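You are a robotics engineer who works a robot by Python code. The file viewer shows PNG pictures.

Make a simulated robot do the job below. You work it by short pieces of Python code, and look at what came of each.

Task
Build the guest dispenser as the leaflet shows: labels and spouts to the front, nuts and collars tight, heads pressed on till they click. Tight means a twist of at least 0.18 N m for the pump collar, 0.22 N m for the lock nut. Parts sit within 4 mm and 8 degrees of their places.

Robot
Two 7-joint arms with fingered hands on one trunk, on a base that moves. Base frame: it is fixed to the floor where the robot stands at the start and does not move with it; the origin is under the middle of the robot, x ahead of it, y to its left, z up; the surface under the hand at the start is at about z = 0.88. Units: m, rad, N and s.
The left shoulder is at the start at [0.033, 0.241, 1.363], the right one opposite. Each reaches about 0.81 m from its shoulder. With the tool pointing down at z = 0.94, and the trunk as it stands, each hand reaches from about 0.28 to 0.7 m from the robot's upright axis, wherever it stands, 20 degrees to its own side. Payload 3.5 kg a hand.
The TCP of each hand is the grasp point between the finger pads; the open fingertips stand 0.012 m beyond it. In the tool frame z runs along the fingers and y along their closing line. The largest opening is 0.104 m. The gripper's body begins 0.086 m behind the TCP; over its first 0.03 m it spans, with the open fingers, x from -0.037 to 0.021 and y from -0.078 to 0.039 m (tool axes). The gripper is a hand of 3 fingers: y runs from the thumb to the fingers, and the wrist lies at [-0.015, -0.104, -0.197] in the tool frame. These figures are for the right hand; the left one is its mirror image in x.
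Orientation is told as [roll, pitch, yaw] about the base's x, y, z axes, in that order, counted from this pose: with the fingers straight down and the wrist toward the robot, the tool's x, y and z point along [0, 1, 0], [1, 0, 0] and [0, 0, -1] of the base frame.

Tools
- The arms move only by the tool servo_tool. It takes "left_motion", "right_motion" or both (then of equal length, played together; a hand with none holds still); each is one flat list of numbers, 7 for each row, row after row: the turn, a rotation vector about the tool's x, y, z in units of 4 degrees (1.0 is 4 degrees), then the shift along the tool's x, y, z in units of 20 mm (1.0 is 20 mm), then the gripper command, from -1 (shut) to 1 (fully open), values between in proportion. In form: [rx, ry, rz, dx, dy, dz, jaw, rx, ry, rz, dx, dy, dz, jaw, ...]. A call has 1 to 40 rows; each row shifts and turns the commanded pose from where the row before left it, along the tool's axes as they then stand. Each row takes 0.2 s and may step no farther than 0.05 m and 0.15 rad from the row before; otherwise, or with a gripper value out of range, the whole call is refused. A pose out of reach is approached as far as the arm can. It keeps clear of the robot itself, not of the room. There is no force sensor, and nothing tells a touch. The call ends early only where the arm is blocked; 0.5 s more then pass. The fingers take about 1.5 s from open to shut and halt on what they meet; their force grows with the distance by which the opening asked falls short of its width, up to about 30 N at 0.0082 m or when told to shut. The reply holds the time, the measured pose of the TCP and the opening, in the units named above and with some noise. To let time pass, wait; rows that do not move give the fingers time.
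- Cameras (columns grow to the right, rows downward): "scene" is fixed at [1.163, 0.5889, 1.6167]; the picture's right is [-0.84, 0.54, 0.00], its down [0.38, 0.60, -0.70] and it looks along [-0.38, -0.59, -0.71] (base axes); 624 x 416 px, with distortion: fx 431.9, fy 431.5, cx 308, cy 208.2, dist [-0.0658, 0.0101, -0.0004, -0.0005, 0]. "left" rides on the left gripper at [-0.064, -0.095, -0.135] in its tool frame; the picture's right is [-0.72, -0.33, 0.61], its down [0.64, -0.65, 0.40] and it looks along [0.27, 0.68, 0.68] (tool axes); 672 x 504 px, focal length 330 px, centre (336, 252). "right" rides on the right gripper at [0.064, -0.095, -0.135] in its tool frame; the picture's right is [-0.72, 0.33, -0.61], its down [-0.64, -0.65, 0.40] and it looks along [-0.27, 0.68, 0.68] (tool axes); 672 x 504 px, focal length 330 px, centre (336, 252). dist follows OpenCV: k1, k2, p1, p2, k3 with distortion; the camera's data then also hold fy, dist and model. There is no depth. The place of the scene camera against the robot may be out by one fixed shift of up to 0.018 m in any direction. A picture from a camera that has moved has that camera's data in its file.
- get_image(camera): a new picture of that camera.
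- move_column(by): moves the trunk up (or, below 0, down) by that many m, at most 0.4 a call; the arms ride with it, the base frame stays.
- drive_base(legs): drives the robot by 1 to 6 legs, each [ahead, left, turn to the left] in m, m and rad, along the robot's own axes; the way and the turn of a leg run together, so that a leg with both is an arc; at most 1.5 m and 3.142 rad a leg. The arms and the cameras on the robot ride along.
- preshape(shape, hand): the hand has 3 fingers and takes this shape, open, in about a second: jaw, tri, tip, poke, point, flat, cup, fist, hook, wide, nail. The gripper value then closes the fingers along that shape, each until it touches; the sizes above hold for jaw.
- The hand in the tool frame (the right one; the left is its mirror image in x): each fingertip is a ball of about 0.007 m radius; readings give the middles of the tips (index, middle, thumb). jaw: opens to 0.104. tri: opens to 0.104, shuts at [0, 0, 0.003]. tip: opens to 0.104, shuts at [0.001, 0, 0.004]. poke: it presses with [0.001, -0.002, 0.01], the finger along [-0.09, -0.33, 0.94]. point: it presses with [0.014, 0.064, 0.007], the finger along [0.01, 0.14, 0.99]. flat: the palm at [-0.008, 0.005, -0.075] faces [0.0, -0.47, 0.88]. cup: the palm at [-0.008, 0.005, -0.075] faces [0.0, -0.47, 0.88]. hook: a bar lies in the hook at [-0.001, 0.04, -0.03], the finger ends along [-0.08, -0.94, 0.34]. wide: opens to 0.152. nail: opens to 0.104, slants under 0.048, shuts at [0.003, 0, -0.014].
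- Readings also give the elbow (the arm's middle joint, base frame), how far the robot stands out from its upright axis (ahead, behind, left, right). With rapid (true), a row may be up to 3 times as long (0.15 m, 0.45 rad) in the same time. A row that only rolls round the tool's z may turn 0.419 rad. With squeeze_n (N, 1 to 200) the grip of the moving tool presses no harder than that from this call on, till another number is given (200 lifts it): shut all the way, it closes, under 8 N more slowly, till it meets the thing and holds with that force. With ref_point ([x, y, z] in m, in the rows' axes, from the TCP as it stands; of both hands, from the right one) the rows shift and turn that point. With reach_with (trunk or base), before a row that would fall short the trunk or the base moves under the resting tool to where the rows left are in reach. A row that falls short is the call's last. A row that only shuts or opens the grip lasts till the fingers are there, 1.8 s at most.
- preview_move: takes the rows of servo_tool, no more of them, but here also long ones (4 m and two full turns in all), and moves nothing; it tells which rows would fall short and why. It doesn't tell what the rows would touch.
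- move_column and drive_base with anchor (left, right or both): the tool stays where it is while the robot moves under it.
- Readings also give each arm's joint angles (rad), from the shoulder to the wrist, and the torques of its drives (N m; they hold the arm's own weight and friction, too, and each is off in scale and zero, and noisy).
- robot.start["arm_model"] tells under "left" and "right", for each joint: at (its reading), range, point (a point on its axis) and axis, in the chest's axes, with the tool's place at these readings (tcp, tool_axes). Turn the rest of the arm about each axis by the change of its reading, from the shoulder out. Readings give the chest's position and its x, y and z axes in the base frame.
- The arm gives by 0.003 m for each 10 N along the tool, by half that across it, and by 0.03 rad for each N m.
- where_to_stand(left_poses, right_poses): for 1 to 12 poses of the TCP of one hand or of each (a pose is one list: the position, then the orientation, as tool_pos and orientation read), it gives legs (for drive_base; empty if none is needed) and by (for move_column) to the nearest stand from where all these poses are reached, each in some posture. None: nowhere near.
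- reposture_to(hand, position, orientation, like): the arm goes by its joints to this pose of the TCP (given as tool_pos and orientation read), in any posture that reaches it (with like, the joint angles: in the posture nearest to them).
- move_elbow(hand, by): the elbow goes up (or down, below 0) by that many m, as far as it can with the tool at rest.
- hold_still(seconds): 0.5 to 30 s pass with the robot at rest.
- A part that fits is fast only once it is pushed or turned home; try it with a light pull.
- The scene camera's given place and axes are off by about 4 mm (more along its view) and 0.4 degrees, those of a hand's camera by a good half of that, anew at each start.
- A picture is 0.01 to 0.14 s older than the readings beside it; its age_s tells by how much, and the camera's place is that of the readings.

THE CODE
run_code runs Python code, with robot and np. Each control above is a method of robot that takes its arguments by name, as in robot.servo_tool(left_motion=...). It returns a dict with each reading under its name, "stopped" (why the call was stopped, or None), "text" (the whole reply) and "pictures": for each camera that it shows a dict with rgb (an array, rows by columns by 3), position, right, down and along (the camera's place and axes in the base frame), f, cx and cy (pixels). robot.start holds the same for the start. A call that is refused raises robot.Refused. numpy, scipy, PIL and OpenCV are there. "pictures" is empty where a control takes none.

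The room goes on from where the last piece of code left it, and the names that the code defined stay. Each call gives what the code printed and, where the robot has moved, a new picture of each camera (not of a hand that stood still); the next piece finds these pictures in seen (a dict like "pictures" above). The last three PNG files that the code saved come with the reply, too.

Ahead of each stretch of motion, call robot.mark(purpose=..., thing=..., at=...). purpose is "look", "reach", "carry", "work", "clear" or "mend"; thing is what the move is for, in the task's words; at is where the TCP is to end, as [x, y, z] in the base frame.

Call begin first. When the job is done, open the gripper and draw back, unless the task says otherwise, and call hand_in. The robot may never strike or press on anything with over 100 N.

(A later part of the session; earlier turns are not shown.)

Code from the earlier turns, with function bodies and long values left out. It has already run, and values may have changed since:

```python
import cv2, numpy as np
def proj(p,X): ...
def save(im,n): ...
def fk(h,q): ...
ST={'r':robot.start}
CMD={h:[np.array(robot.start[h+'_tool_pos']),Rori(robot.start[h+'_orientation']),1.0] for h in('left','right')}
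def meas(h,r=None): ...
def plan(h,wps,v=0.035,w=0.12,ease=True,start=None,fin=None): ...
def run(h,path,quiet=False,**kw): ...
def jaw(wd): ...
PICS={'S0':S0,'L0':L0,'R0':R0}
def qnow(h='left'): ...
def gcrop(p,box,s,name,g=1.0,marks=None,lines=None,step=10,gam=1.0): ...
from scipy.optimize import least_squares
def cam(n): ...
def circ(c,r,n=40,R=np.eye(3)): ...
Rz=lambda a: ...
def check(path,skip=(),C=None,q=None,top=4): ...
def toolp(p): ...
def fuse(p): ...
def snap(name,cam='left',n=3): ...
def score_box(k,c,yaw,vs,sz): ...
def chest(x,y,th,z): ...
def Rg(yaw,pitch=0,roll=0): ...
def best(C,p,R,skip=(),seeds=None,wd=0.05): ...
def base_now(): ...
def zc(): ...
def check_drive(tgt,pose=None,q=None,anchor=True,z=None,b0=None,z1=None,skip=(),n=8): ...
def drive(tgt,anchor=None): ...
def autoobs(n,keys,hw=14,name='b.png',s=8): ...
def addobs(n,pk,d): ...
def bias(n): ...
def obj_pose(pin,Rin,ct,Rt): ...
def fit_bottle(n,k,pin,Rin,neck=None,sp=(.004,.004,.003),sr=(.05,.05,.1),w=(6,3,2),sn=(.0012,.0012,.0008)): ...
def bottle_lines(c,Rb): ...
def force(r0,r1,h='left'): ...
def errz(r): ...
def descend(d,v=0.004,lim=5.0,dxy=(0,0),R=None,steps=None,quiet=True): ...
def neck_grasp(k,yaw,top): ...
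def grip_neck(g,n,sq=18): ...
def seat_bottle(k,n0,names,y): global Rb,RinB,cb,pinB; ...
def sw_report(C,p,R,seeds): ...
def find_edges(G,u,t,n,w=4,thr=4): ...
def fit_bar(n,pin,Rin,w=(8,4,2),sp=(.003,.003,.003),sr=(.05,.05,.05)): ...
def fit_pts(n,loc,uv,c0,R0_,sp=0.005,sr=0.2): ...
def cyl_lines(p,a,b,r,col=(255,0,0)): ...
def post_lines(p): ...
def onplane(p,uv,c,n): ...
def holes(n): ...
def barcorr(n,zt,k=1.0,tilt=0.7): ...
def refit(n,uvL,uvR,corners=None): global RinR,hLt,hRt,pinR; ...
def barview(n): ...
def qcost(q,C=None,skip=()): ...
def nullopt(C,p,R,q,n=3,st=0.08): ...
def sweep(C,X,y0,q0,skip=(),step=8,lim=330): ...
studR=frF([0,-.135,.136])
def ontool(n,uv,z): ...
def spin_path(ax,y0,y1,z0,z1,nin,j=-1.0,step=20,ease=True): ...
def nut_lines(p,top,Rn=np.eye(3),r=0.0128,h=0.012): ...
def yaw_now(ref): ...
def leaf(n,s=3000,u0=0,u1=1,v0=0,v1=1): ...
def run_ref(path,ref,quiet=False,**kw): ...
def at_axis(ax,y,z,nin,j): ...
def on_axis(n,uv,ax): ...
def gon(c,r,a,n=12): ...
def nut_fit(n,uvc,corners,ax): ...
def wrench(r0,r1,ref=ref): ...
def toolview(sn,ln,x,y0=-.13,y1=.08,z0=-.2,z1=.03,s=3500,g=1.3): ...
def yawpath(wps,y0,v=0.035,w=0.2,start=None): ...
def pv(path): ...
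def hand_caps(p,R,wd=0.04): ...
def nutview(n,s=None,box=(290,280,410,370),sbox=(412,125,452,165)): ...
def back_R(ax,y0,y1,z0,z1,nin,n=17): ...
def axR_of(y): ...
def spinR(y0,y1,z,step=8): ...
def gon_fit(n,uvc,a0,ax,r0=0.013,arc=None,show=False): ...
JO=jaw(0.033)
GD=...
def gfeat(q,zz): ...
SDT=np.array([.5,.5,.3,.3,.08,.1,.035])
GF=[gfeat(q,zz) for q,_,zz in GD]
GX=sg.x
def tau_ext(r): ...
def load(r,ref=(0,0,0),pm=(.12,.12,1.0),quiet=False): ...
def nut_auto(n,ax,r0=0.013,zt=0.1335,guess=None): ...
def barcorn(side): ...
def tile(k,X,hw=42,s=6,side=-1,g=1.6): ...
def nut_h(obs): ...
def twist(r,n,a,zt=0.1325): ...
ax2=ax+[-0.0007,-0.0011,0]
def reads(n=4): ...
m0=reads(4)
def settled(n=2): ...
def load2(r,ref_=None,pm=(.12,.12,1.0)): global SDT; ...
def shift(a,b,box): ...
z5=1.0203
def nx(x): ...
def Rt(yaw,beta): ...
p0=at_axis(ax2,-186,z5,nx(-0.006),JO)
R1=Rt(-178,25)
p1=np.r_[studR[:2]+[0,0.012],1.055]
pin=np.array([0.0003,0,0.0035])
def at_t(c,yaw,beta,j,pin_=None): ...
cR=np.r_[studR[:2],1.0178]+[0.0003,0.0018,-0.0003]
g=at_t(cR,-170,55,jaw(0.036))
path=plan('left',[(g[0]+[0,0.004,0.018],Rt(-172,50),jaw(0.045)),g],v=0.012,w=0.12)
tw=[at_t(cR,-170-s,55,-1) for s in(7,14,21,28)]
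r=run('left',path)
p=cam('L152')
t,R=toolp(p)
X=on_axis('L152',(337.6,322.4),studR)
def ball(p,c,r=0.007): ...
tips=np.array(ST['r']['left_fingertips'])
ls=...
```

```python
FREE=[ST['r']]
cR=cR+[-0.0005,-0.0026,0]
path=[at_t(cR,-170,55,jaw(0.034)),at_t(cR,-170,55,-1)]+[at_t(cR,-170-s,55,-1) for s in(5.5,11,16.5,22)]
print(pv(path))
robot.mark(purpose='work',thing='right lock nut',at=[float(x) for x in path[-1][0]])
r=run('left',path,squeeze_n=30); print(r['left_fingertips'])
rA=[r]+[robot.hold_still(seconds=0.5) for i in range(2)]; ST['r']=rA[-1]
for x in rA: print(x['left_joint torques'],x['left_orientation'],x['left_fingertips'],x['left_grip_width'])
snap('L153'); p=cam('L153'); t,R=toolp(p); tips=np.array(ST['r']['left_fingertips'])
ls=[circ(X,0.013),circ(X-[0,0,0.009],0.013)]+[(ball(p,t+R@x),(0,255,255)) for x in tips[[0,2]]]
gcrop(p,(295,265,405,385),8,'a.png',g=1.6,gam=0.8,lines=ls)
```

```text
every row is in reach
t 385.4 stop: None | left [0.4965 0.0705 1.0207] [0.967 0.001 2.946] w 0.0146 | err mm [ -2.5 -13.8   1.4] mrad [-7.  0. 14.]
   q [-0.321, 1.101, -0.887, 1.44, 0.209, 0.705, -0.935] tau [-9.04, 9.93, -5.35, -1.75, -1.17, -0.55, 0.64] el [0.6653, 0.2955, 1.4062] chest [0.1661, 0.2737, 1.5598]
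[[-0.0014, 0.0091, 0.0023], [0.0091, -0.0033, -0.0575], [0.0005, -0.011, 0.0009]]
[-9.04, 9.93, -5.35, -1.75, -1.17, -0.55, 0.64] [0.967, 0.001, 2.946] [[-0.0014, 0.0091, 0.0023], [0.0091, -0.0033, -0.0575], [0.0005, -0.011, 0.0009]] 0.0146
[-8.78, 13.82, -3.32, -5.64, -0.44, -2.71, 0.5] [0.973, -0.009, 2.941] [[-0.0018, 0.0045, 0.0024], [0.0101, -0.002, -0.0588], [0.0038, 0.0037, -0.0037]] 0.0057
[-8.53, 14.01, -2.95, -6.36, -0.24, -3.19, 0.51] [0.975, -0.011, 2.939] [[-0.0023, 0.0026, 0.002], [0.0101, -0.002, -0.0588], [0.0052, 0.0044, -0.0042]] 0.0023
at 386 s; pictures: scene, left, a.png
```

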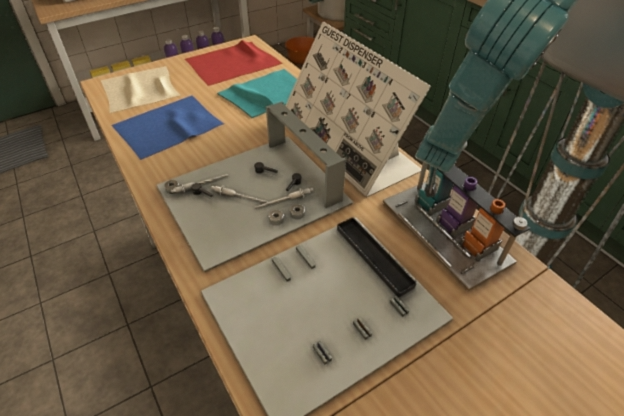

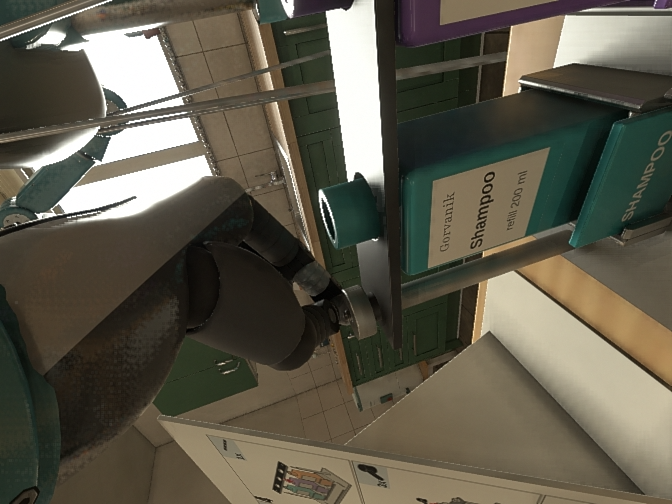

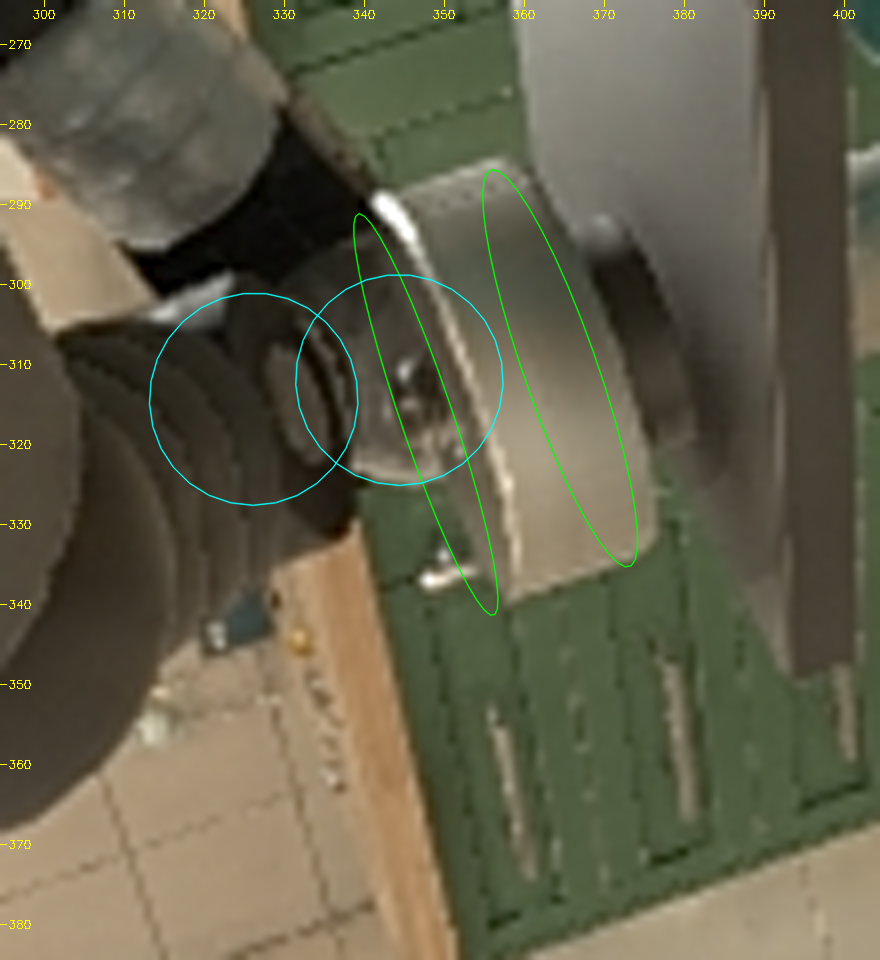

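```python
print(ST['r']['left_tool_pos'],CMD['left'][0])
pm_,Rm_=meas('left'); p0,R0_,_=CMD['left']
a=(p0+(pm_-p0)*0.85+[0,0,0.001],R0_,jaw(0.012)); b=(p0+(pm_-p0)*0.6+[0,0,0.002],R0_,jaw(0.04)); b2=(b[0],R0_,jaw(0.042))
path=[a,b,b2]+plan('left',[(p0+[0,0.004,0.02],Rt(-185,45),jaw(0.042)),(np.r_[studR[:2]+[0,0.012],1.045],Rt(-178,30),jaw(0.042))],v=0.015,w=0.13,start=b2)
print(pv(path),len(path)); check(path,skip=('postR',))
robot.mark(purpose='mend',thing='right lock nut',at=[float(x) for x in path[-1][0]])
r=run('left',path); print(r['left_fingertips'])
snap('L154'); nut_auto('L154',studR,zt=0.1325)
snap('S81','scene',8); b_=PICS['S81']['f32'].mean(2); a_=PICS['S78']['f32'].mean(2); print(shift(a_,b_,(455,255,505,295)),shift(a_,b_,(470,200,530,250)))
uv=np.round(proj(cam('L154'),studR)).astype(int)
gcrop(cam('L154'),(uv[0]-40,uv[1]-40,uv[0]+40,uv[1]+40),10,'a.png',g=1.6,gam=0.8)
```

```text
[0.4909, 0.0741, 1.0244] [0.499  0.0843 1.0193]
every row is in reach 8
  clearance [((0.018, 1), ('idx', 'bT')), ((0.022, 1), ('th', 'bT')), ((0.029, 1), ('palm', 'bT')), ((0.041, 1), ('mid', 'bT'))] q end [-0.32  1.34 -0.92  1.84  0.43  0.23 -0.64]
t 389.3 stop: None | left [0.4991 0.0942 1.0462] [ 0.52   0.001 -3.101] w 0.0438 | err mm [0.5 0.  1.2] mrad [ 4. -1.  6.]
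   q [-0.33, 1.339, -0.908, 1.85, 0.433, 0.216, -0.642] tau [0.94, 8.84, 2.46, 2.16, 0.15, 0.75, 0.04] el [0.6959, 0.2793, 1.4682] chest [0.166, 0.2772, 1.5609]
[[0.0, 0.0277, 0.0044], [0.0095, -0.0047, -0.0472], [0.0008, -0.0285, 0.0032]]
L154 angle 6.4 score 0.65 uv [370.9 326.6] in tool [-0.0024  0.0004  0.0268]
(array([0.03, 0.09], dtype=float32), 0.991) (array([-0.07,  0.14], dtype=float32), 0.985)
at 389 s; pictures: scene, left, a.png
```

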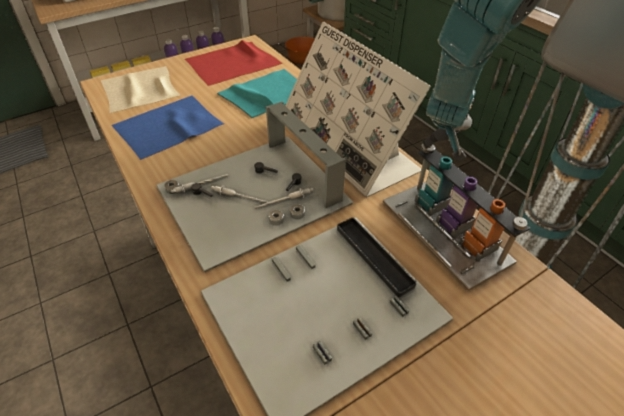

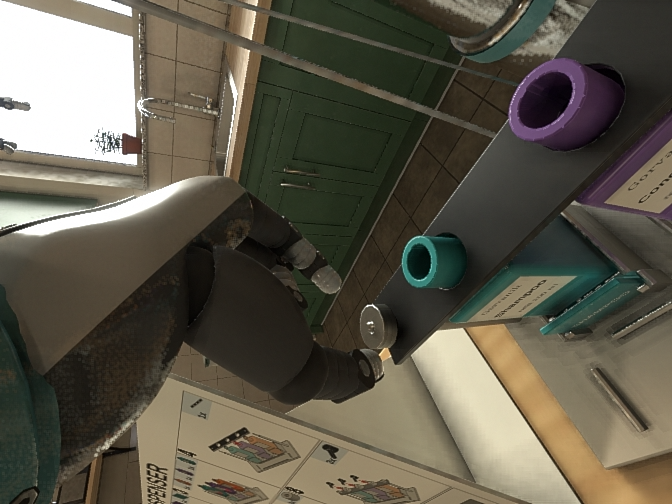

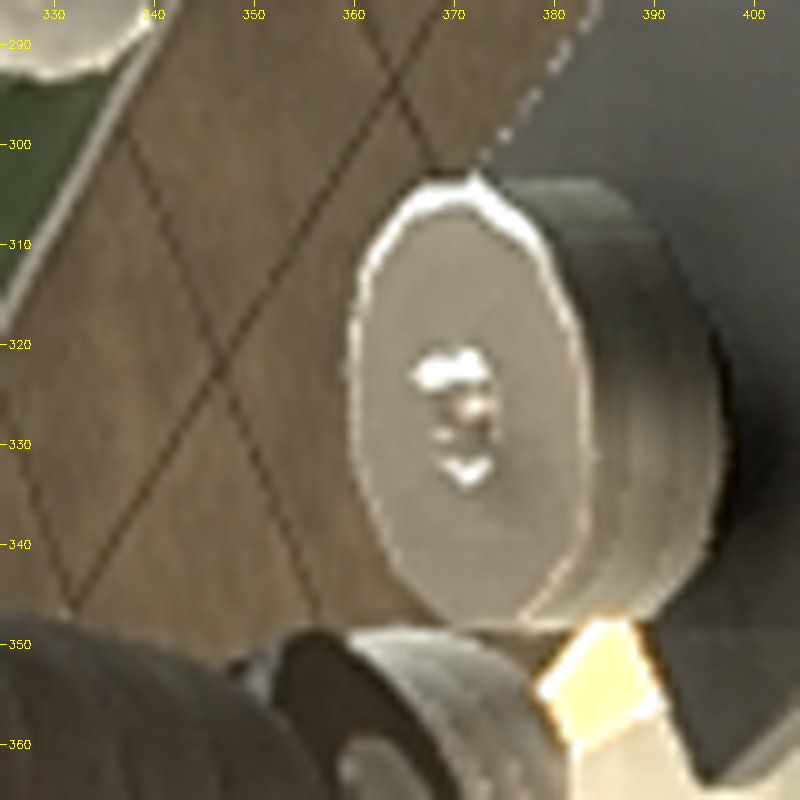

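```python
rB=[robot.hold_still(seconds=0.5) for i in range(2)]; ST['r']=rB[-1]
for k,v in list(globals().items()):
    if isinstance(v,(list,np.ndarray)) and len(np.shape(v) if isinstance(v,np.ndarray) else (1,))>0 and len(v)>12 and not k.startswith('_'):
        e=v[0]; print(k,len(v),type(e).__name__,(len(e) if hasattr(e,'__len__') else ''),end=' | ')
print()
for x in FREE+rB+[m0]: print(np.round(tau_ext(x),2))
```

```text
P 720 ndarray 3 | sc 49 tuple 4 | f2 416 ndarray 624 | w 1140 ndarray 1340 | it 24 tuple 4 | d 416 ndarray 624 | HANDMASK 504 ndarray 672 | nn 90 ndarray 2 | off 90 float64  | m 128 bool  | L 18 ndarray 5 | im 775 ndarray 650 | ys 40 float64  | A 416 ndarray 624 | req 24 tuple 2 | full 34 tuple 3 | bot 30 ndarray 3 | B 640 ndarray 640 | S 49 tuple 2 | C_ 480 ndarray 480 | names 25 str 3 | b_ 416 ndarray 624 | GD 22 tuple 3 | GF 22 ndarray 7 | GX 20 float64  | items 15 tuple 4 | ks 39 str 2 | a_ 416 ndarray 624 | 
[-4.33  0.01 -3.58 -1.35  1.66 -3.03  2.52]
[-2.6  -0.31 -2.51 -0.37  1.15 -1.07  1.52]
[-2.51 -0.35 -2.35 -0.26  1.19 -1.1   1.53]
[ 0.02  0.15  0.02  0.02  0.01  0.01 -0.  ]
at 390 s; pictures: scene
```

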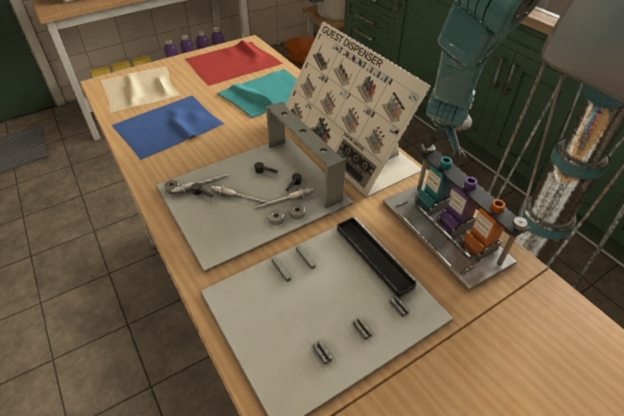

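```python
print(GD[0]); print(np.shape(GF))
def gfeat(q,zz):
    t,R,P,A=fk('left',np.array(q)); up=chest(0,0,0,zz)[1].T@[0,0,9.81]; cols=[]
    for X,nj in((P[3],3),(P[5],5),(t+R@[0.015,-0.104,-0.197],7)): cols.append(np.r_[[A[j]@np.cross(X-P[j],up) if j<nj else 0 for j in range(7)]])
    for k in range(3): cols.append(A@np.cross(R[:,k],up)*0.1)
    return np.array(cols).T
t,R,P,A=fk('left',qnow()); print([np.round(R.T@(x-t),3) for x in P[4:]],[np.round(R.T@x,3) for x in A[4:]])
```

```text
([-0.855, 0.904, 1.534, 0.583, 1.621, -1.499, -1.59], [-5.91, 8.35, 3.24, 2.34, 0.62, 0.01, 0.08], 1.258)
(22, 7, 6)
[array([ 0.039, -0.19 , -0.365]), array([ 0.015, -0.104, -0.197]), array([ 0.015, -0.071, -0.153])] [array([ 0.129, -0.451, -0.883]), array([-0.8  ,  0.479, -0.361]), array([-0.   , -0.602, -0.799])]
at 390 s; pictures: none, as the robot has not moved
```

```python
GS=[(np.array(x['left_joint angles']),np.array(x['left_joint torques']),x['chest position'][2]) for x in [m0]+FREE+rB]
SDS=np.array([.15,.15,.1,.1,.03,.03,.012])
def refit():
    global GX
    D=[(gfeat(q,zz),np.array(t),SDT) for q,t,zz in GD]+[(gfeat(q,zz),t,SDS) for q,t,zz in GS]
    def f(x): return np.concatenate([((G@x[:6])*x[13:]+x[6:13]-t)/s for G,t,s in D]+[(x[:6]-[2,1,1,0,0,0])/3,x[6:13]/[.6,.6,.4,.4,.15,.15,.1],(x[13:]-1)/0.03])
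    s=least_squares(f,np.r_[2,1,1,0,0,0,np.zeros(7),np.ones(7)]); GX=s.x; print(np.round(GX,3))
    n=len(GD)*7; print('rms old',np.round(np.sqrt((s.fun[:n].reshape(-1,7)**2).mean(0)),2)); print(np.round(s.fun[n:n+7*len(GS)].reshape(-1,7)*SDS,2))
refit()
for x in [m0]+FREE+rB: load2(x,pin,pm=(.15,.15,1))
for x in rA: load2(x,pin,pm=(.3,.3,1))
```

```text
[ 2.459  0.76   0.907 -0.095  0.567  0.696 -0.123 -0.369  0.135 -0.243 -0.009  0.167  0.027  1.032  0.971  0.993  0.993  1.001  1.009  1.   ]
rms old [0.79 0.74 0.84 0.74 1.5  1.49 0.92]
[[-0.06 -0.09 -0.01 -0.02 -0.    0.03 -0.  ]
 [ 0.24 -0.51  0.05 -0.07 -0.02 -0.01 -0.01]
 [ 0.03  0.19  0.05  0.11  0.01 -0.04  0.01]
 [-0.06  0.23 -0.11  0.01 -0.03 -0.01  0.  ]]
  load F [0.  0.1 0.3] M [-0.03 -0.04  0.02] chi2 0.1 sdMz 0.06
  load F [0.6 0.7 1.5] M [ 0.15 -0.02 -0.04] chi2 2.4 sdMz 0.09
  load F [-0.  -0.1 -0.8] M [-0.08  0.09 -0.02] chi2 0.5 sdMz 0.1
  load F [-0.4 -0.4 -0.7] M [-0.06 -0.01  0.06] chi2 0.3 sdMz 0.1
  load F [ 4.3 17.3 -0.6] M [ 0.17 -0.13 -0.03] chi2 6.8 sdMz 0.1
  load F [11.6 15.  -2. ] M [ 0.56 -1.01  0.22] chi2 6.3 sdMz 0.1
  load F [12.3 13.8 -4. ] M [ 0.54 -1.07  0.32] chi2 6.8 sdMz 0.1
at 390 s; pictures: none, as the robot has not moved
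```

```python
cR2=cR+[-0.0003,0.0014,-0.0002]; JP=jaw(0.013)
g=at_t(cR2,-172,55,jaw(0.036))
path=plan('left',[(g[0]+[0,0.003,0.014],Rt(-174,50),jaw(0.04)),g],v=0.012,w=0.12)
print(pv(path),len(path)); check(path,skip=('postR',))
robot.mark(purpose='reach',thing='right lock nut',at=[float(x) for x in path[-1][0]])
r=run('left',path); r0=robot.hold_still(seconds=0.5); ST['r']=r0; load2(r0,pin,pm=(.15,.15,1))
snap('L155'); p=cam('L155'); t,R=toolp(p); tips=np.array(ST['r']['left_fingertips']); print(tips, t)
X=np.r_[studR[:2],1.022]
ls=[circ(X,0.013),circ(X-[0,0,0.009],0.013)]+[(ball(p,t+R@x),(0,255,255)) for x in tips[[0,2]]]
print('axis in tool',R.T@(X-[0,0,0.0044]-t))
gcrop(p,(295,265,405,385),8,'a.png',g=1.6,gam=0.8,lines=ls)
```

```text
every row is in reach 6
  clearance [((0.009, 6), ('th', 'bT')), ((0.026, 6), ('idx', 'bT')), ((0.031, 6), ('palm', 'bT')), ((0.032, 6), ('cam', 'bP'))] q end [-0.65  0.95 -0.55  1.57  0.48  0.55 -1.19]
t 392.0 stop: None | left [0.4977 0.0856 1.0195] [ 0.954  0.005 -3.   ] w 0.0381 | err mm [ 0.  -0.2  0.4] mrad [ 7. -4.  2.]
   q [-0.644, 0.946, -0.557, 1.581, 0.499, 0.531, -1.199] tau [-1.2, 5.38, 1.44, 2.05, -0.06, 0.88, 0.14] el [0.6414, 0.36, 1.3925] chest [0.1664, 0.2776, 1.5625]
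  load F [0.3 0.2 0.9] M [ 0.11 -0.02 -0.01] chi2 2.0 sdMz 0.09
[[ 0.0002  0.0252  0.0036]
 [ 0.0095 -0.0047 -0.0472]
 [ 0.0005 -0.0261  0.0033]] [0.4973 0.0856 1.0193]
axis in tool [ 0.0007 -0.0008  0.0039]
at 393 s; pictures: scene, left, a.png
```

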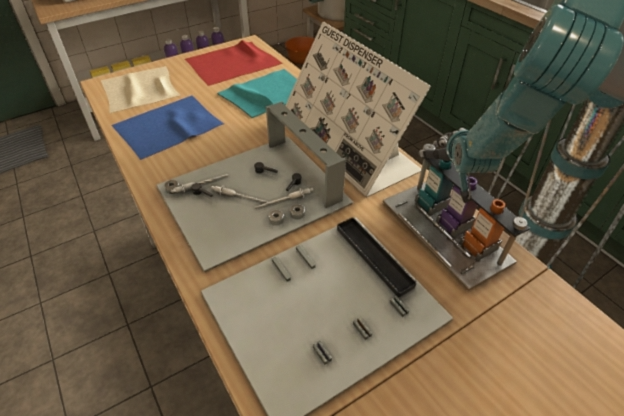

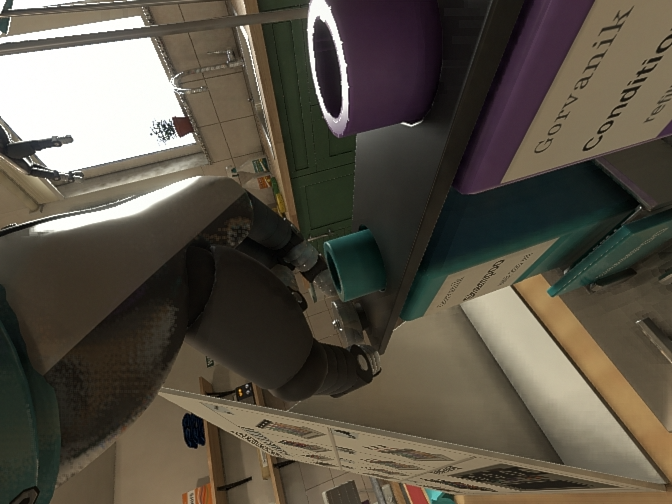

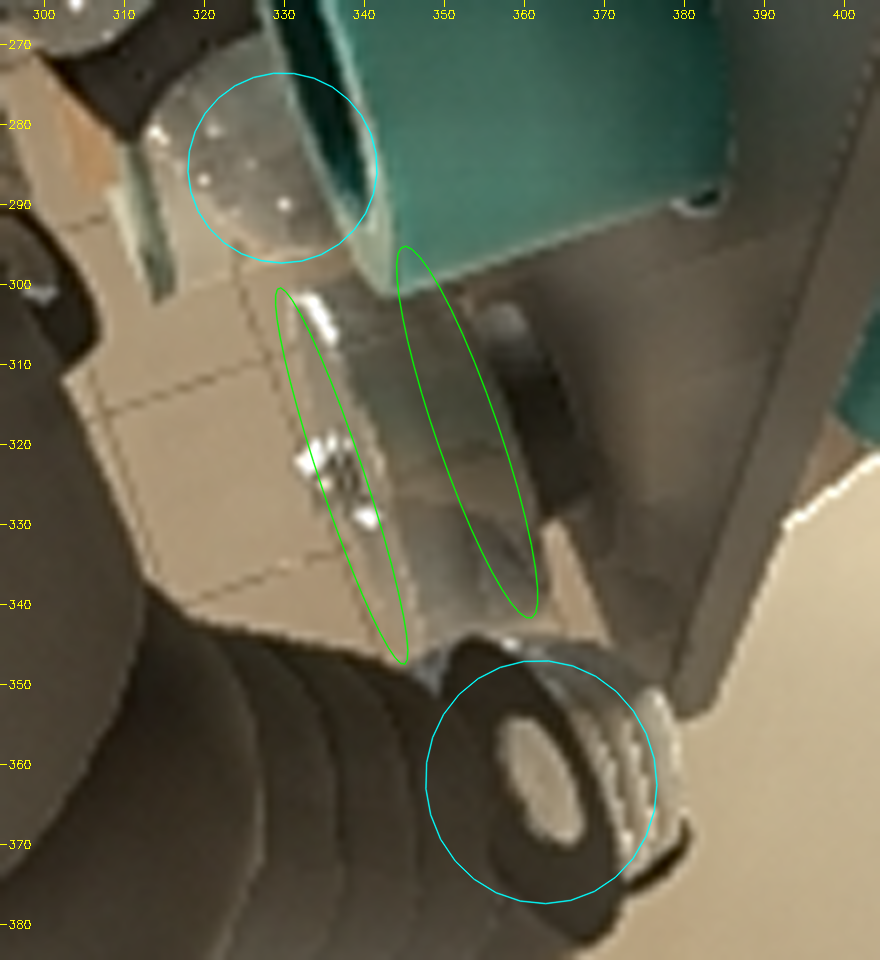

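```python
cR2=cR2+[0.0003,0.0007,0]
robot.mark(purpose='work',thing='right lock nut',at=[float(x) for x in at_t(cR2,-172,55,JP)[0]])
r=run('left',[at_t(cR2,-172,55,JP)],squeeze_n=30); print(r['left_fingertips']); load2(r,pin,pm=(.15,.15,1))
r1=r
```

```text
t 393.7 stop: None | left [0.4972 0.0891 1.0186] [ 0.952  0.005 -2.997] w 0.0225 | err mm [-0.8  2.6 -0.5] mrad [ 9. -4.  5.]
   q [-0.651, 0.946, -0.555, 1.581, 0.499, 0.532, -1.199] tau [0.77, 6.11, 3.52, 3.29, 0.12, 1.42, -0.1] el [0.6407, 0.3604, 1.3965] chest [0.1666, 0.2788, 1.5616]
[[-0.0022, 0.014, 0.0035], [0.0088, -0.0041, -0.0531], [-0.0011, -0.0161, 0.0015]]
  load F [-0.6 -4.4  1. ] M [ 0.1  -0.21  0.11] chi2 2.7 sdMz 0.09
at 394 s; pictures: scene, left
```

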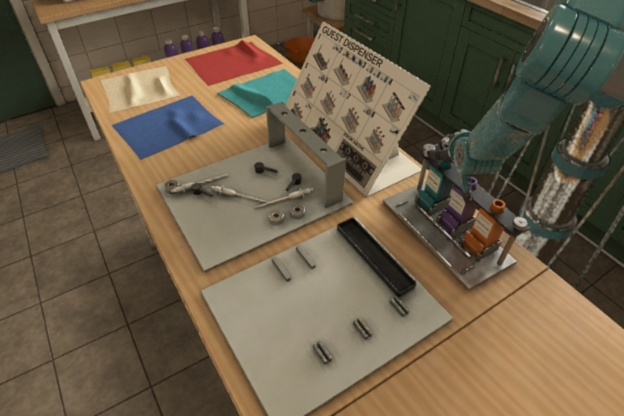

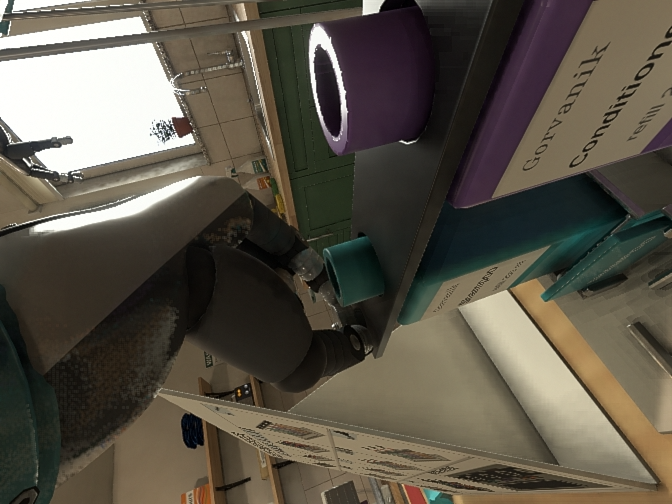

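```python
def fwd(yaw): return Rz(np.radians(yaw))@np.array([0,1.0,0])
path=[at_t(cR2+fwd(-172-s)*f,-172-s,55,JP) for s,f in((10,0.003),(20,0.0045),(30,0.0045))]
print(pv(path))
robot.mark(purpose='work',thing='right lock nut',at=[float(x) for x in path[-1][0]])
r=run('left',path,rapid=True); print(r['left_fingertips']); load2(r,pin,pm=(.15,.15,1)); r2=r
```

```text
every row is in reach
t 394.8 stop: None | left [0.5024 0.0936 1.0192] [0.946 0.004 2.769] w 0.0208 | err mm [ 4.5 11.5  0.1] mrad [11. -9. 11.]
   q [-0.23, 1.131, -0.977, 1.367, 0.012, 0.808, -0.819] tau [8.88, 3.7, 6.55, 4.1, 1.35, 1.37, -0.36] el [0.6683, 0.2872, 1.4119] chest [0.1681, 0.2805, 1.5614]
[[-0.0029, 0.0121, 0.0024], [0.0094, -0.0024, -0.0584], [-0.0039, -0.0119, 0.0]]
  load F [ -8.4 -15.2  -6.4] M [-0.27  0.35 -0.11] chi2 20.8 sdMz 0.08
at 395 s; pictures: scene, left
```

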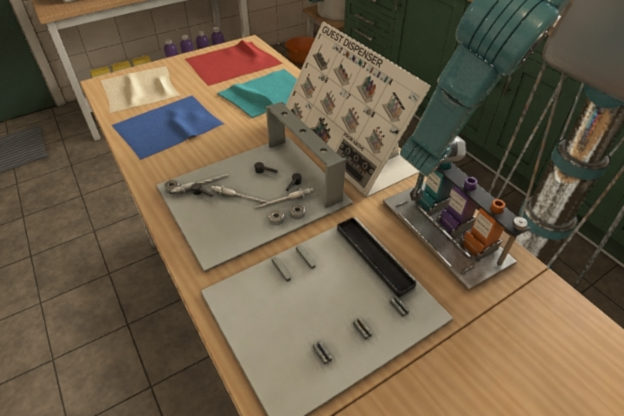

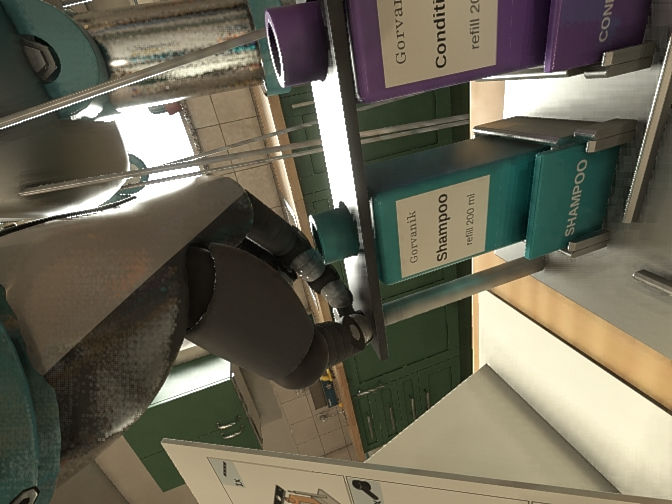

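```python
r3=robot.hold_still(seconds=0.5); ST['r']=r3; load2(r3,pin+[0.005,0,0.009],pm=(.15,.15,1)); print(r3['left_fingertips'],r3['left_tool_pos'],r3['left_grip_width'])
pm_,Rm_=meas('left'); p0,R0_,_=CMD['left']
a=(p0+(pm_-p0)*0.85,R0_,jaw(0.02)); b=(p0+(pm_-p0)*0.85+[0,0,0.003],R0_,jaw(0.04))
path=[a,b]+plan('left',[(b[0]+[0,0.0,0.018],Rt(-192,45),jaw(0.042)),(np.r_[studR[:2]+[0,0.012],1.045],Rt(-178,30),jaw(0.042))],v=0.015,w=0.13,start=b)
print(pv(path),len(path)); check(path,skip=('postR',))
robot.mark(purpose='clear',thing='right lock nut',at=[float(x) for x in path[-1][0]])
r=run('left',path); print(r['left_fingertips'])
snap('L156'); nut_auto('L156',studR,zt=0.1325)
tl=[]
for k in ('L151','L154','L156'):
    uv=np.round(proj(cam(k),studR)).astype(int); tl.append(gcrop(cam(k),(uv[0]-22,uv[1]-28,uv[0]+32,uv[1]+32),9,None,g=1.6,gam=0.8))
save(np.hstack(tl),'a.png')
```

```text
load F [ -9.2 -16.8  -6.7] M [-0.06  0.09 -0.08] chi2 1.7 sdMz 0.09
[[-0.002, 0.0122, 0.0017], [0.0091, -0.002, -0.0571], [-0.0039, -0.0119, 0.0]] [0.5026, 0.0936, 1.019] 0.021
every row is in reach 8
  clearance [((0.003, 1), ('idx', 'bT')), ((0.018, 1), ('th', 'bT')), ((0.019, 1), ('mid2', 'bT')), ((0.023, 1), ('mid', 'bT'))] q end [-0.33  1.33 -0.9   1.84  0.37  0.21 -0.59]
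t 397.3 stop: None | left [0.4981 0.0928 1.0452] [ 0.521  0.002 -3.099] w 0.0424 | err mm [-0.5 -1.4  0.2] mrad [ 3. -2.  8.]
   q [-0.351, 1.328, -0.878, 1.85, 0.387, 0.202, -0.606] tau [1.65, 8.19, 1.86, 1.75, -0.01, 0.9, 0.14] el [0.6948, 0.2819, 1.4679] chest [0.1678, 0.2776, 1.5615]
[[0.0001, 0.0279, 0.004], [0.0092, -0.0041, -0.0481], [0.0001, -0.0283, 0.0029]]
L156 angle 10.9 score 0.67 uv [372.  327.9] in tool [-0.0029 -0.001   0.0262]
at 397 s; pictures: scene, left, a.png
```

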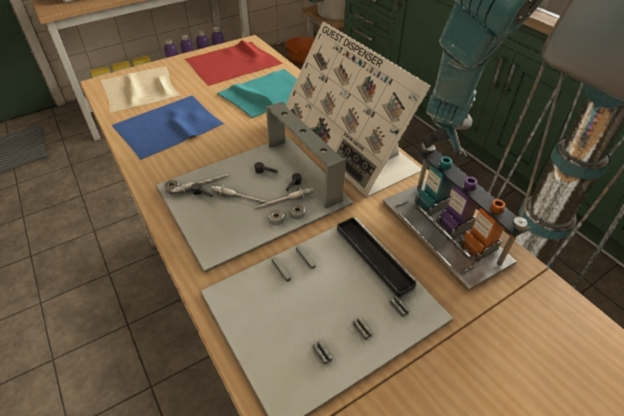

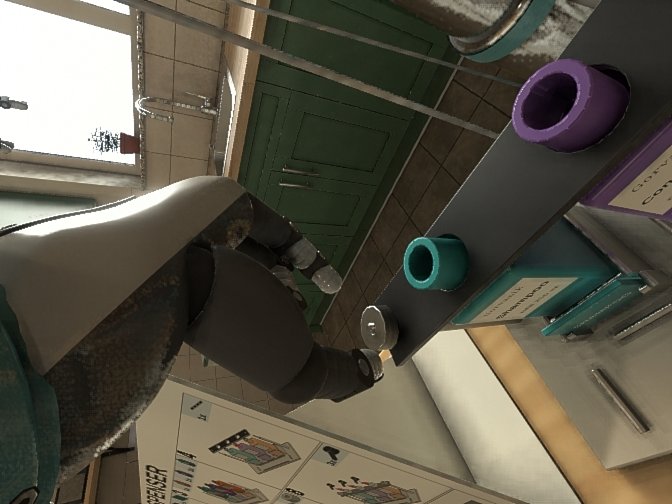

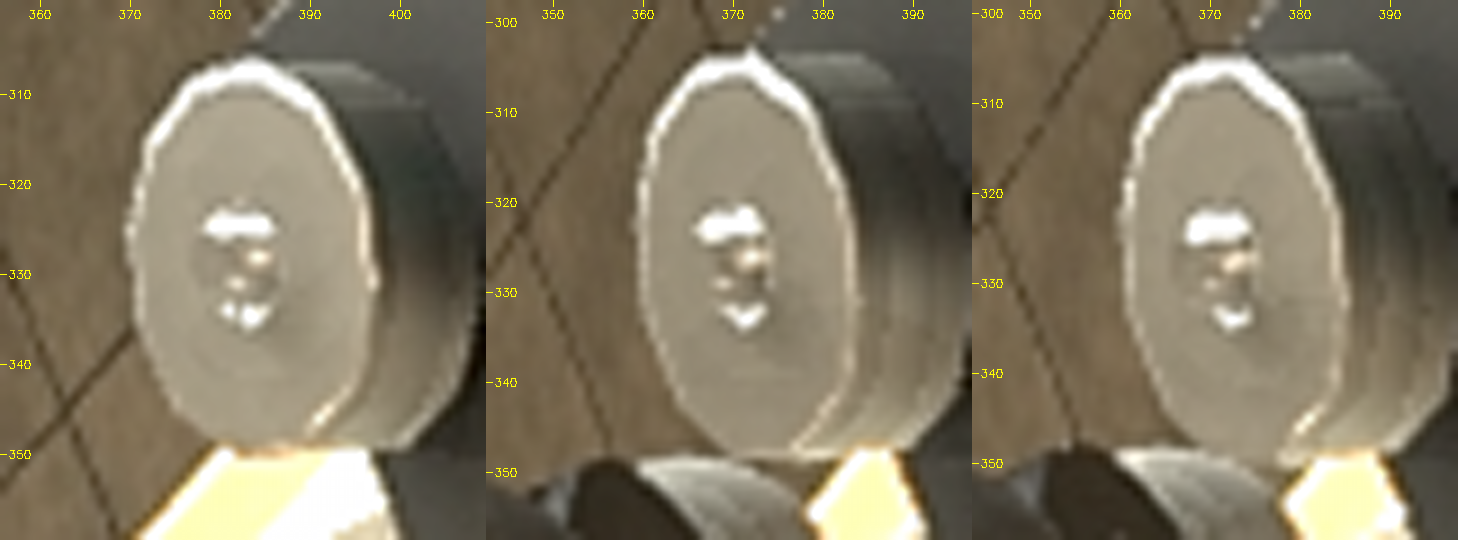

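```python
def rect(k,zt=0.1325,ax_=studR,N=360,h=0.018):
    p=cam(k); a,Xt=nut_auto(k,ax_,zt=zt); t,R=toolp(p); c=t+R@Xt
    g=np.linspace(-h,h,N); xx,yy=np.meshgrid(g,-g); P=c+np.c_[xx.ravel(),yy.ravel(),0*xx.ravel()]; uv=proj(p,P).astype(np.float32)
    im=cv2.remap(PICS[k]['f32'].astype(np.float32),uv[:,0].reshape(N,N),uv[:,1].reshape(N,N),cv2.INTER_CUBIC)
    m=np.median(im[N//2-80:N//2+80,N//2-80:N//2+80]); im=np.clip(128+(im-m)*2.2,0,255).astype(np.uint8)
    for i in range(12):
        th=np.radians(a+30*i); cv2.circle(im,(int(N/2+N/2*0.0148/h*np.cos(th)),int(N/2-N/2*0.0148/h*np.sin(th))),2,(255,0,0),-1)
    cv2.putText(im,k+' %.1f'%a,(4,16),0,0.55,(255,255,0),1); return im
save(np.vstack([np.hstack([rect(k) for k in ks]) for ks in(('L139','L142','L144','L147'),('L149','L151','L154','L156'))]),'a.png')
```

```text
L139 angle 0.5 score 0.9 uv [338.6 316.3] in tool [ 0.0007  0.0011 -0.0004]
L142 angle 1.3 score 0.68 uv [335.5 316.1] in tool [ 0.0025  0.0026 -0.0002]
L144 angle 29.4 score 0.86 uv [340.1 316.4] in tool [0.0002 0.0008 0.0002]
L147 angle 24.2 score 0.36 uv [345.3 315.7] in tool [-0.0021 -0.      0.0016]
L149 angle 24.0 score 0.34 uv [349.2 309.9] in tool [-0.0066 -0.0003 -0.0007]
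L151 angle 16.0 score 0.35 uv [382.8 328.2] in tool [-0.0049  0.0004  0.0366]
L154 angle 6.4 score 0.65 uv [370.9 326.6] in tool [-0.0024  0.0004  0.0268]
L156 angle 10.9 score 0.67 uv [372.  327.9] in tool [-0.0029 -0.001   0.0262]
at 397 s; pictures: a.png
```

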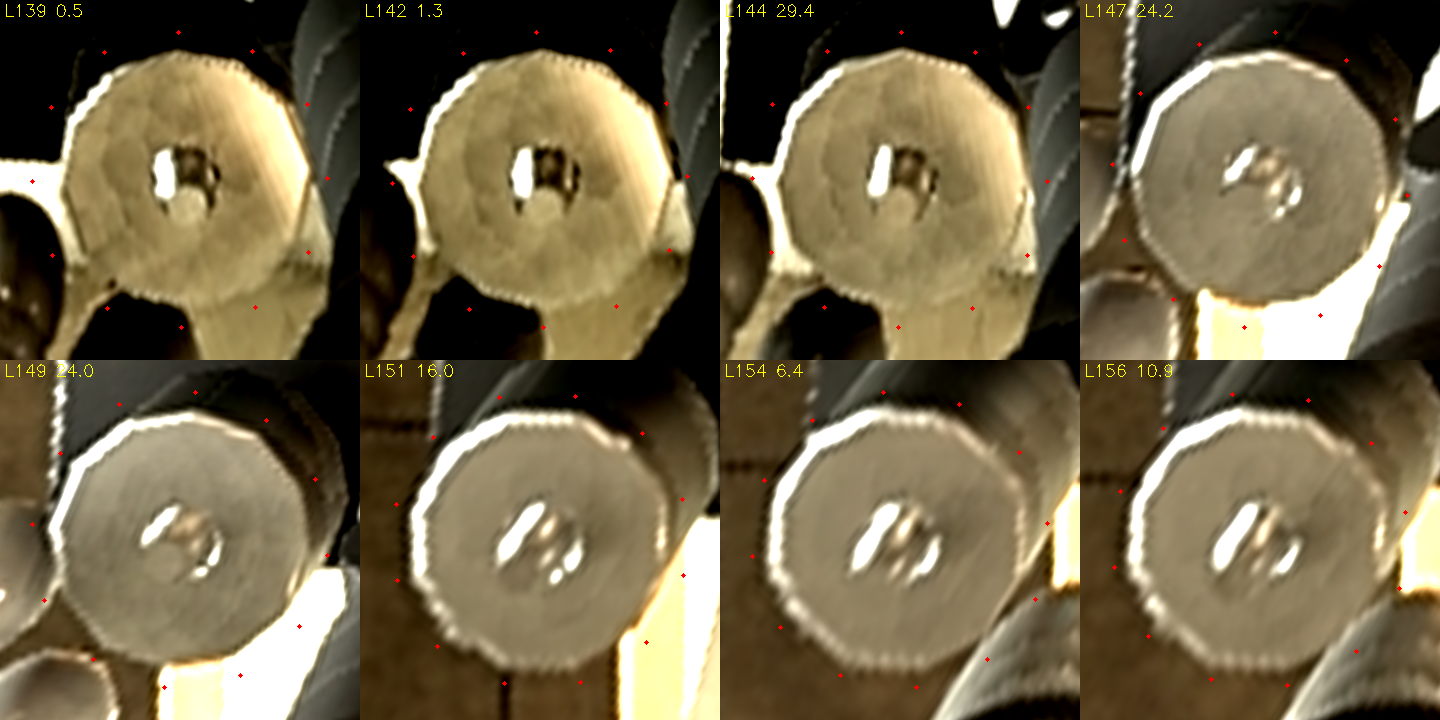

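```python
GS.append((np.array(r0['left_joint angles']),np.array(r0['left_joint torques']),r0['chest position'][2]))
cR3=cR2+[0.0,-0.0016,0.0006]
g=at_t(cR3,-172,55,jaw(0.036))
path=plan('left',[(g[0]+[0,0.003,0.014],Rt(-174,50),jaw(0.04)),g],v=0.012,w=0.12)
print(pv(path),len(path))
robot.mark(purpose='reach',thing='right lock nut',at=[float(x) for x in path[-1][0]])
r=run('left',path,squeeze_n=18); t0=meas('left'); print('axis in tool',t0[1].T@(np.r_[studR[:2],1.0176]-t0[0]))
robot.mark(purpose='work',thing='right lock nut',at=[float(x) for x in path[-1][0]])
r=run('left',[at_t(cR3,-172,55,JP)],squeeze_n=18); print(r['left_fingertips']); load2(r,pin,pm=(.15,.15,1)); r1=r
t0=meas('left'); print('axis in tool',t0[1].T@(np.r_[studR[:2],1.0176]-t0[0]))
```

```text
every row is in reach 6
t 399.0 stop: None | left [0.4971 0.0828 1.0208] [ 0.961  0.002 -2.998] w 0.0363 | err mm [-0.9 -2.1  1.1] mrad [-1. -2.  4.]
   q [-0.66, 0.92, -0.511, 1.578, 0.426, 0.522, -1.148] tau [-1.92, 6.14, 1.7, 2.24, 0.05, 0.91, 0.13] el [0.6388, 0.3651, 1.3911] chest [0.1669, 0.2779, 1.5612]
axis in tool [-0.0021 -0.0014  0.0025]
t 400.2 stop: None | left [0.4984 0.081  1.019 ] [ 0.961  0.004 -2.998] w 0.0228 | err mm [ 0.4 -3.9 -0.7] mrad [-0. -4.  4.]
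   q [-0.656, 0.922, -0.513, 1.576, 0.426, 0.52, -1.145] tau [-3.08, 4.66, 0.71, 3.0, -0.19, 1.06, 0.12] el [0.6391, 0.3617, 1.3937] chest [0.1673, 0.2774, 1.5612]
[[-0.0004, 0.0151, 0.0037], [0.0081, -0.0038, -0.0534], [0.0001, -0.0186, 0.0037]]
  load F [-2.5  2.6  1.4] M [-0.05 -0.14  0.19] chi2 5.2 sdMz 0.09
axis in tool [-0.0018 -0.0004 -0.0001]
at 400 s; pictures: scene, left
```

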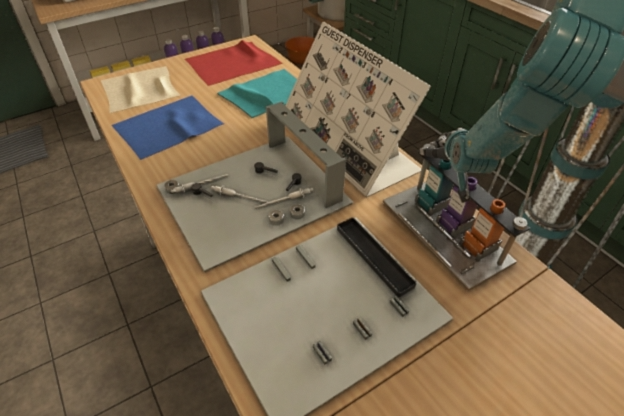

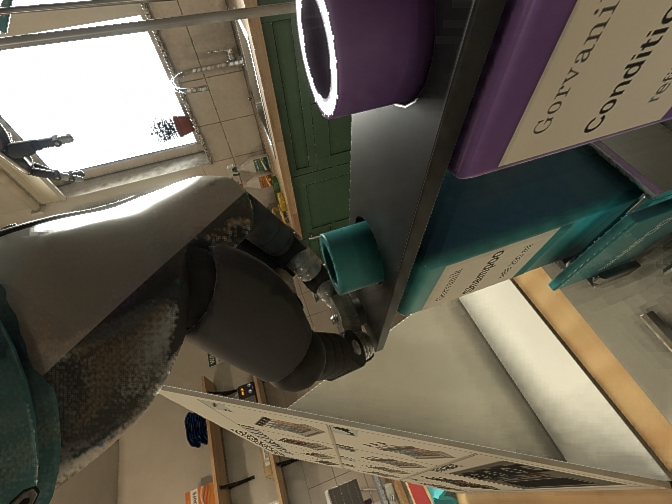

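```python
cR4=cR3+fwd(-180)*(-0.006)
path=[at_t(cR4,-172,55,JP),at_t(cR4,-197,55,JP)]
print(pv(path))
robot.mark(purpose='work',thing='right lock nut',at=[float(x) for x in path[-1][0]])
r=run('left',path,rapid=True,squeeze_n=30); print(r['left_fingertips']); load2(r,pin,pm=(.15,.15,1)); r2=r
t0=meas('left'); print('axis in tool',t0[1].T@(np.r_[studR[:2],1.0176]-t0[0]))
```

```text
every row is in reach
t 401.3 stop: None | left [0.498  0.0849 1.0203] [0.967 0.    2.854] w 0.0194 | err mm [-1.3 -5.9  0.6] mrad [-7.  2.  9.]
   q [-0.325, 1.105, -0.869, 1.405, 0.068, 0.763, -0.857] tau [-5.55, 6.98, -3.46, -1.18, -1.33, -1.83, 0.35] el [0.6664, 0.2983, 1.4062] chest [0.167, 0.2776, 1.561]
[[-0.0053, 0.0148, 0.0049], [0.0085, -0.0015, -0.0591], [-0.0009, -0.0184, 0.0029]]
  load F [ -2.6   5.6 -14.4] M [ 0.04 -0.59 -0.1 ] chi2 25.5 sdMz 0.09
axis in tool [-0.0008 -0.0014  0.0036]
at 401 s; pictures: scene, left
```

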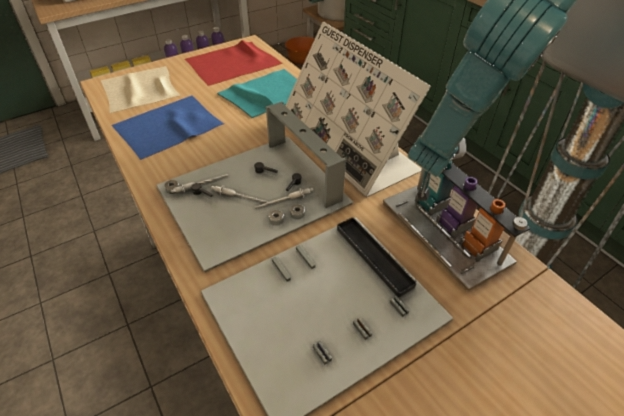

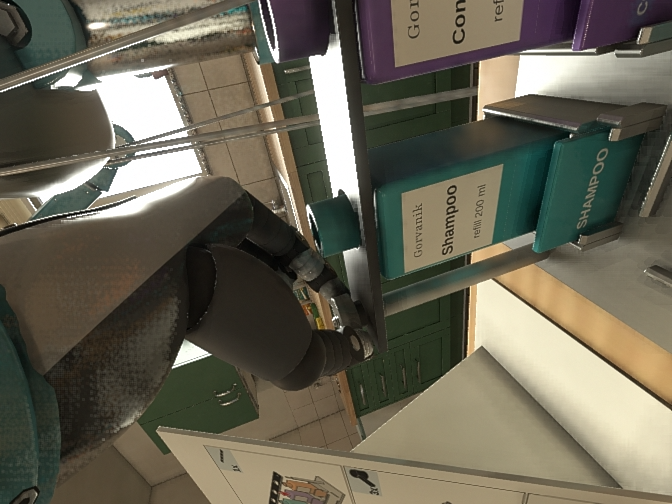

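```python
r3=robot.hold_still(seconds=0.5); ST['r']=r3; load2(r3,pin,pm=(.15,.15,1)); print(r3['left_fingertips'],r3['left_tool_pos'],r3['left_grip_width'],r3['left_joint torques'])
snap('L157'); p=cam('L157'); t,R=toolp(p); tips=np.array(ST['r']['left_fingertips'])
gcrop(p,(295,265,405,385),8,'b.png',g=1.6,gam=0.8,lines=[(ball(p,t+R@x),(0,255,255)) for x in tips[[0,2]]])
pm_,Rm_=meas('left'); p0,R0_,_=CMD['left']
b=(p0+(pm_-p0)*0.6+[0,0,0.001],R0_,jaw(0.04))
path=[b,b]+plan('left',[(b[0]+[0,0.0,0.018],Rt(-190,45),jaw(0.042)),(np.r_[studR[:2]+[0,0.012],1.045],Rt(-178,30),jaw(0.042))],v=0.015,w=0.13,start=b)
print(pv(path),len(path))
robot.mark(purpose='clear',thing='right lock nut',at=[float(x) for x in path[-1][0]])
r=run('left',path); print(r['left_fingertips'])
snap('L158')
save(np.hstack([rect(k) for k in ('L151','L154','L156','L158')]),'a.png')
```

```text
load F [-0.4  5.2  2.4] M [ 0.2  -0.17 -0.09] chi2 10.3 sdMz 0.09
[[0.0003, 0.0148, 0.0044], [0.0085, -0.0015, -0.0591], [0.0005, -0.0182, 0.0024]] [0.4989, 0.0867, 1.019] 0.0181 [-1.92, 8.76, -0.3, 1.62, -0.43, 1.11, 0.22]
every row is in reach 8
t 404.1 stop: None | left [0.4983 0.0937 1.0446] [ 0.521  0.004 -3.098] w 0.0419 | err mm [-0.3 -0.5 -0.4] mrad [ 3. -4.  9.]
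   q [-0.391, 1.323, -0.833, 1.855, 0.347, 0.195, -0.571] tau [1.51, 8.56, 1.92, 1.83, -0.02, 0.89, 0.15] el [0.6931, 0.2838, 1.4649] chest [0.1662, 0.2785, 1.5605]
[[0.0, 0.0272, 0.0046], [0.0098, -0.003, -0.0471], [0.0002, -0.0285, 0.003]]
L151 angle 16.0 score 0.35 uv [382.8 328.2] in tool [-0.0049  0.0004  0.0366]
L154 angle 6.4 score 0.65 uv [370.9 326.6] in tool [-0.0024  0.0004  0.0268]
L156 angle 10.9 score 0.67 uv [372.  327.9] in tool [-0.0029 -0.001   0.0262]
L158 angle 12.0 score 0.76 uv [370.5 326.9] in tool [-0.0019  0.0006  0.0272]
at 404 s; pictures: scene, left, b.png, a.png
```

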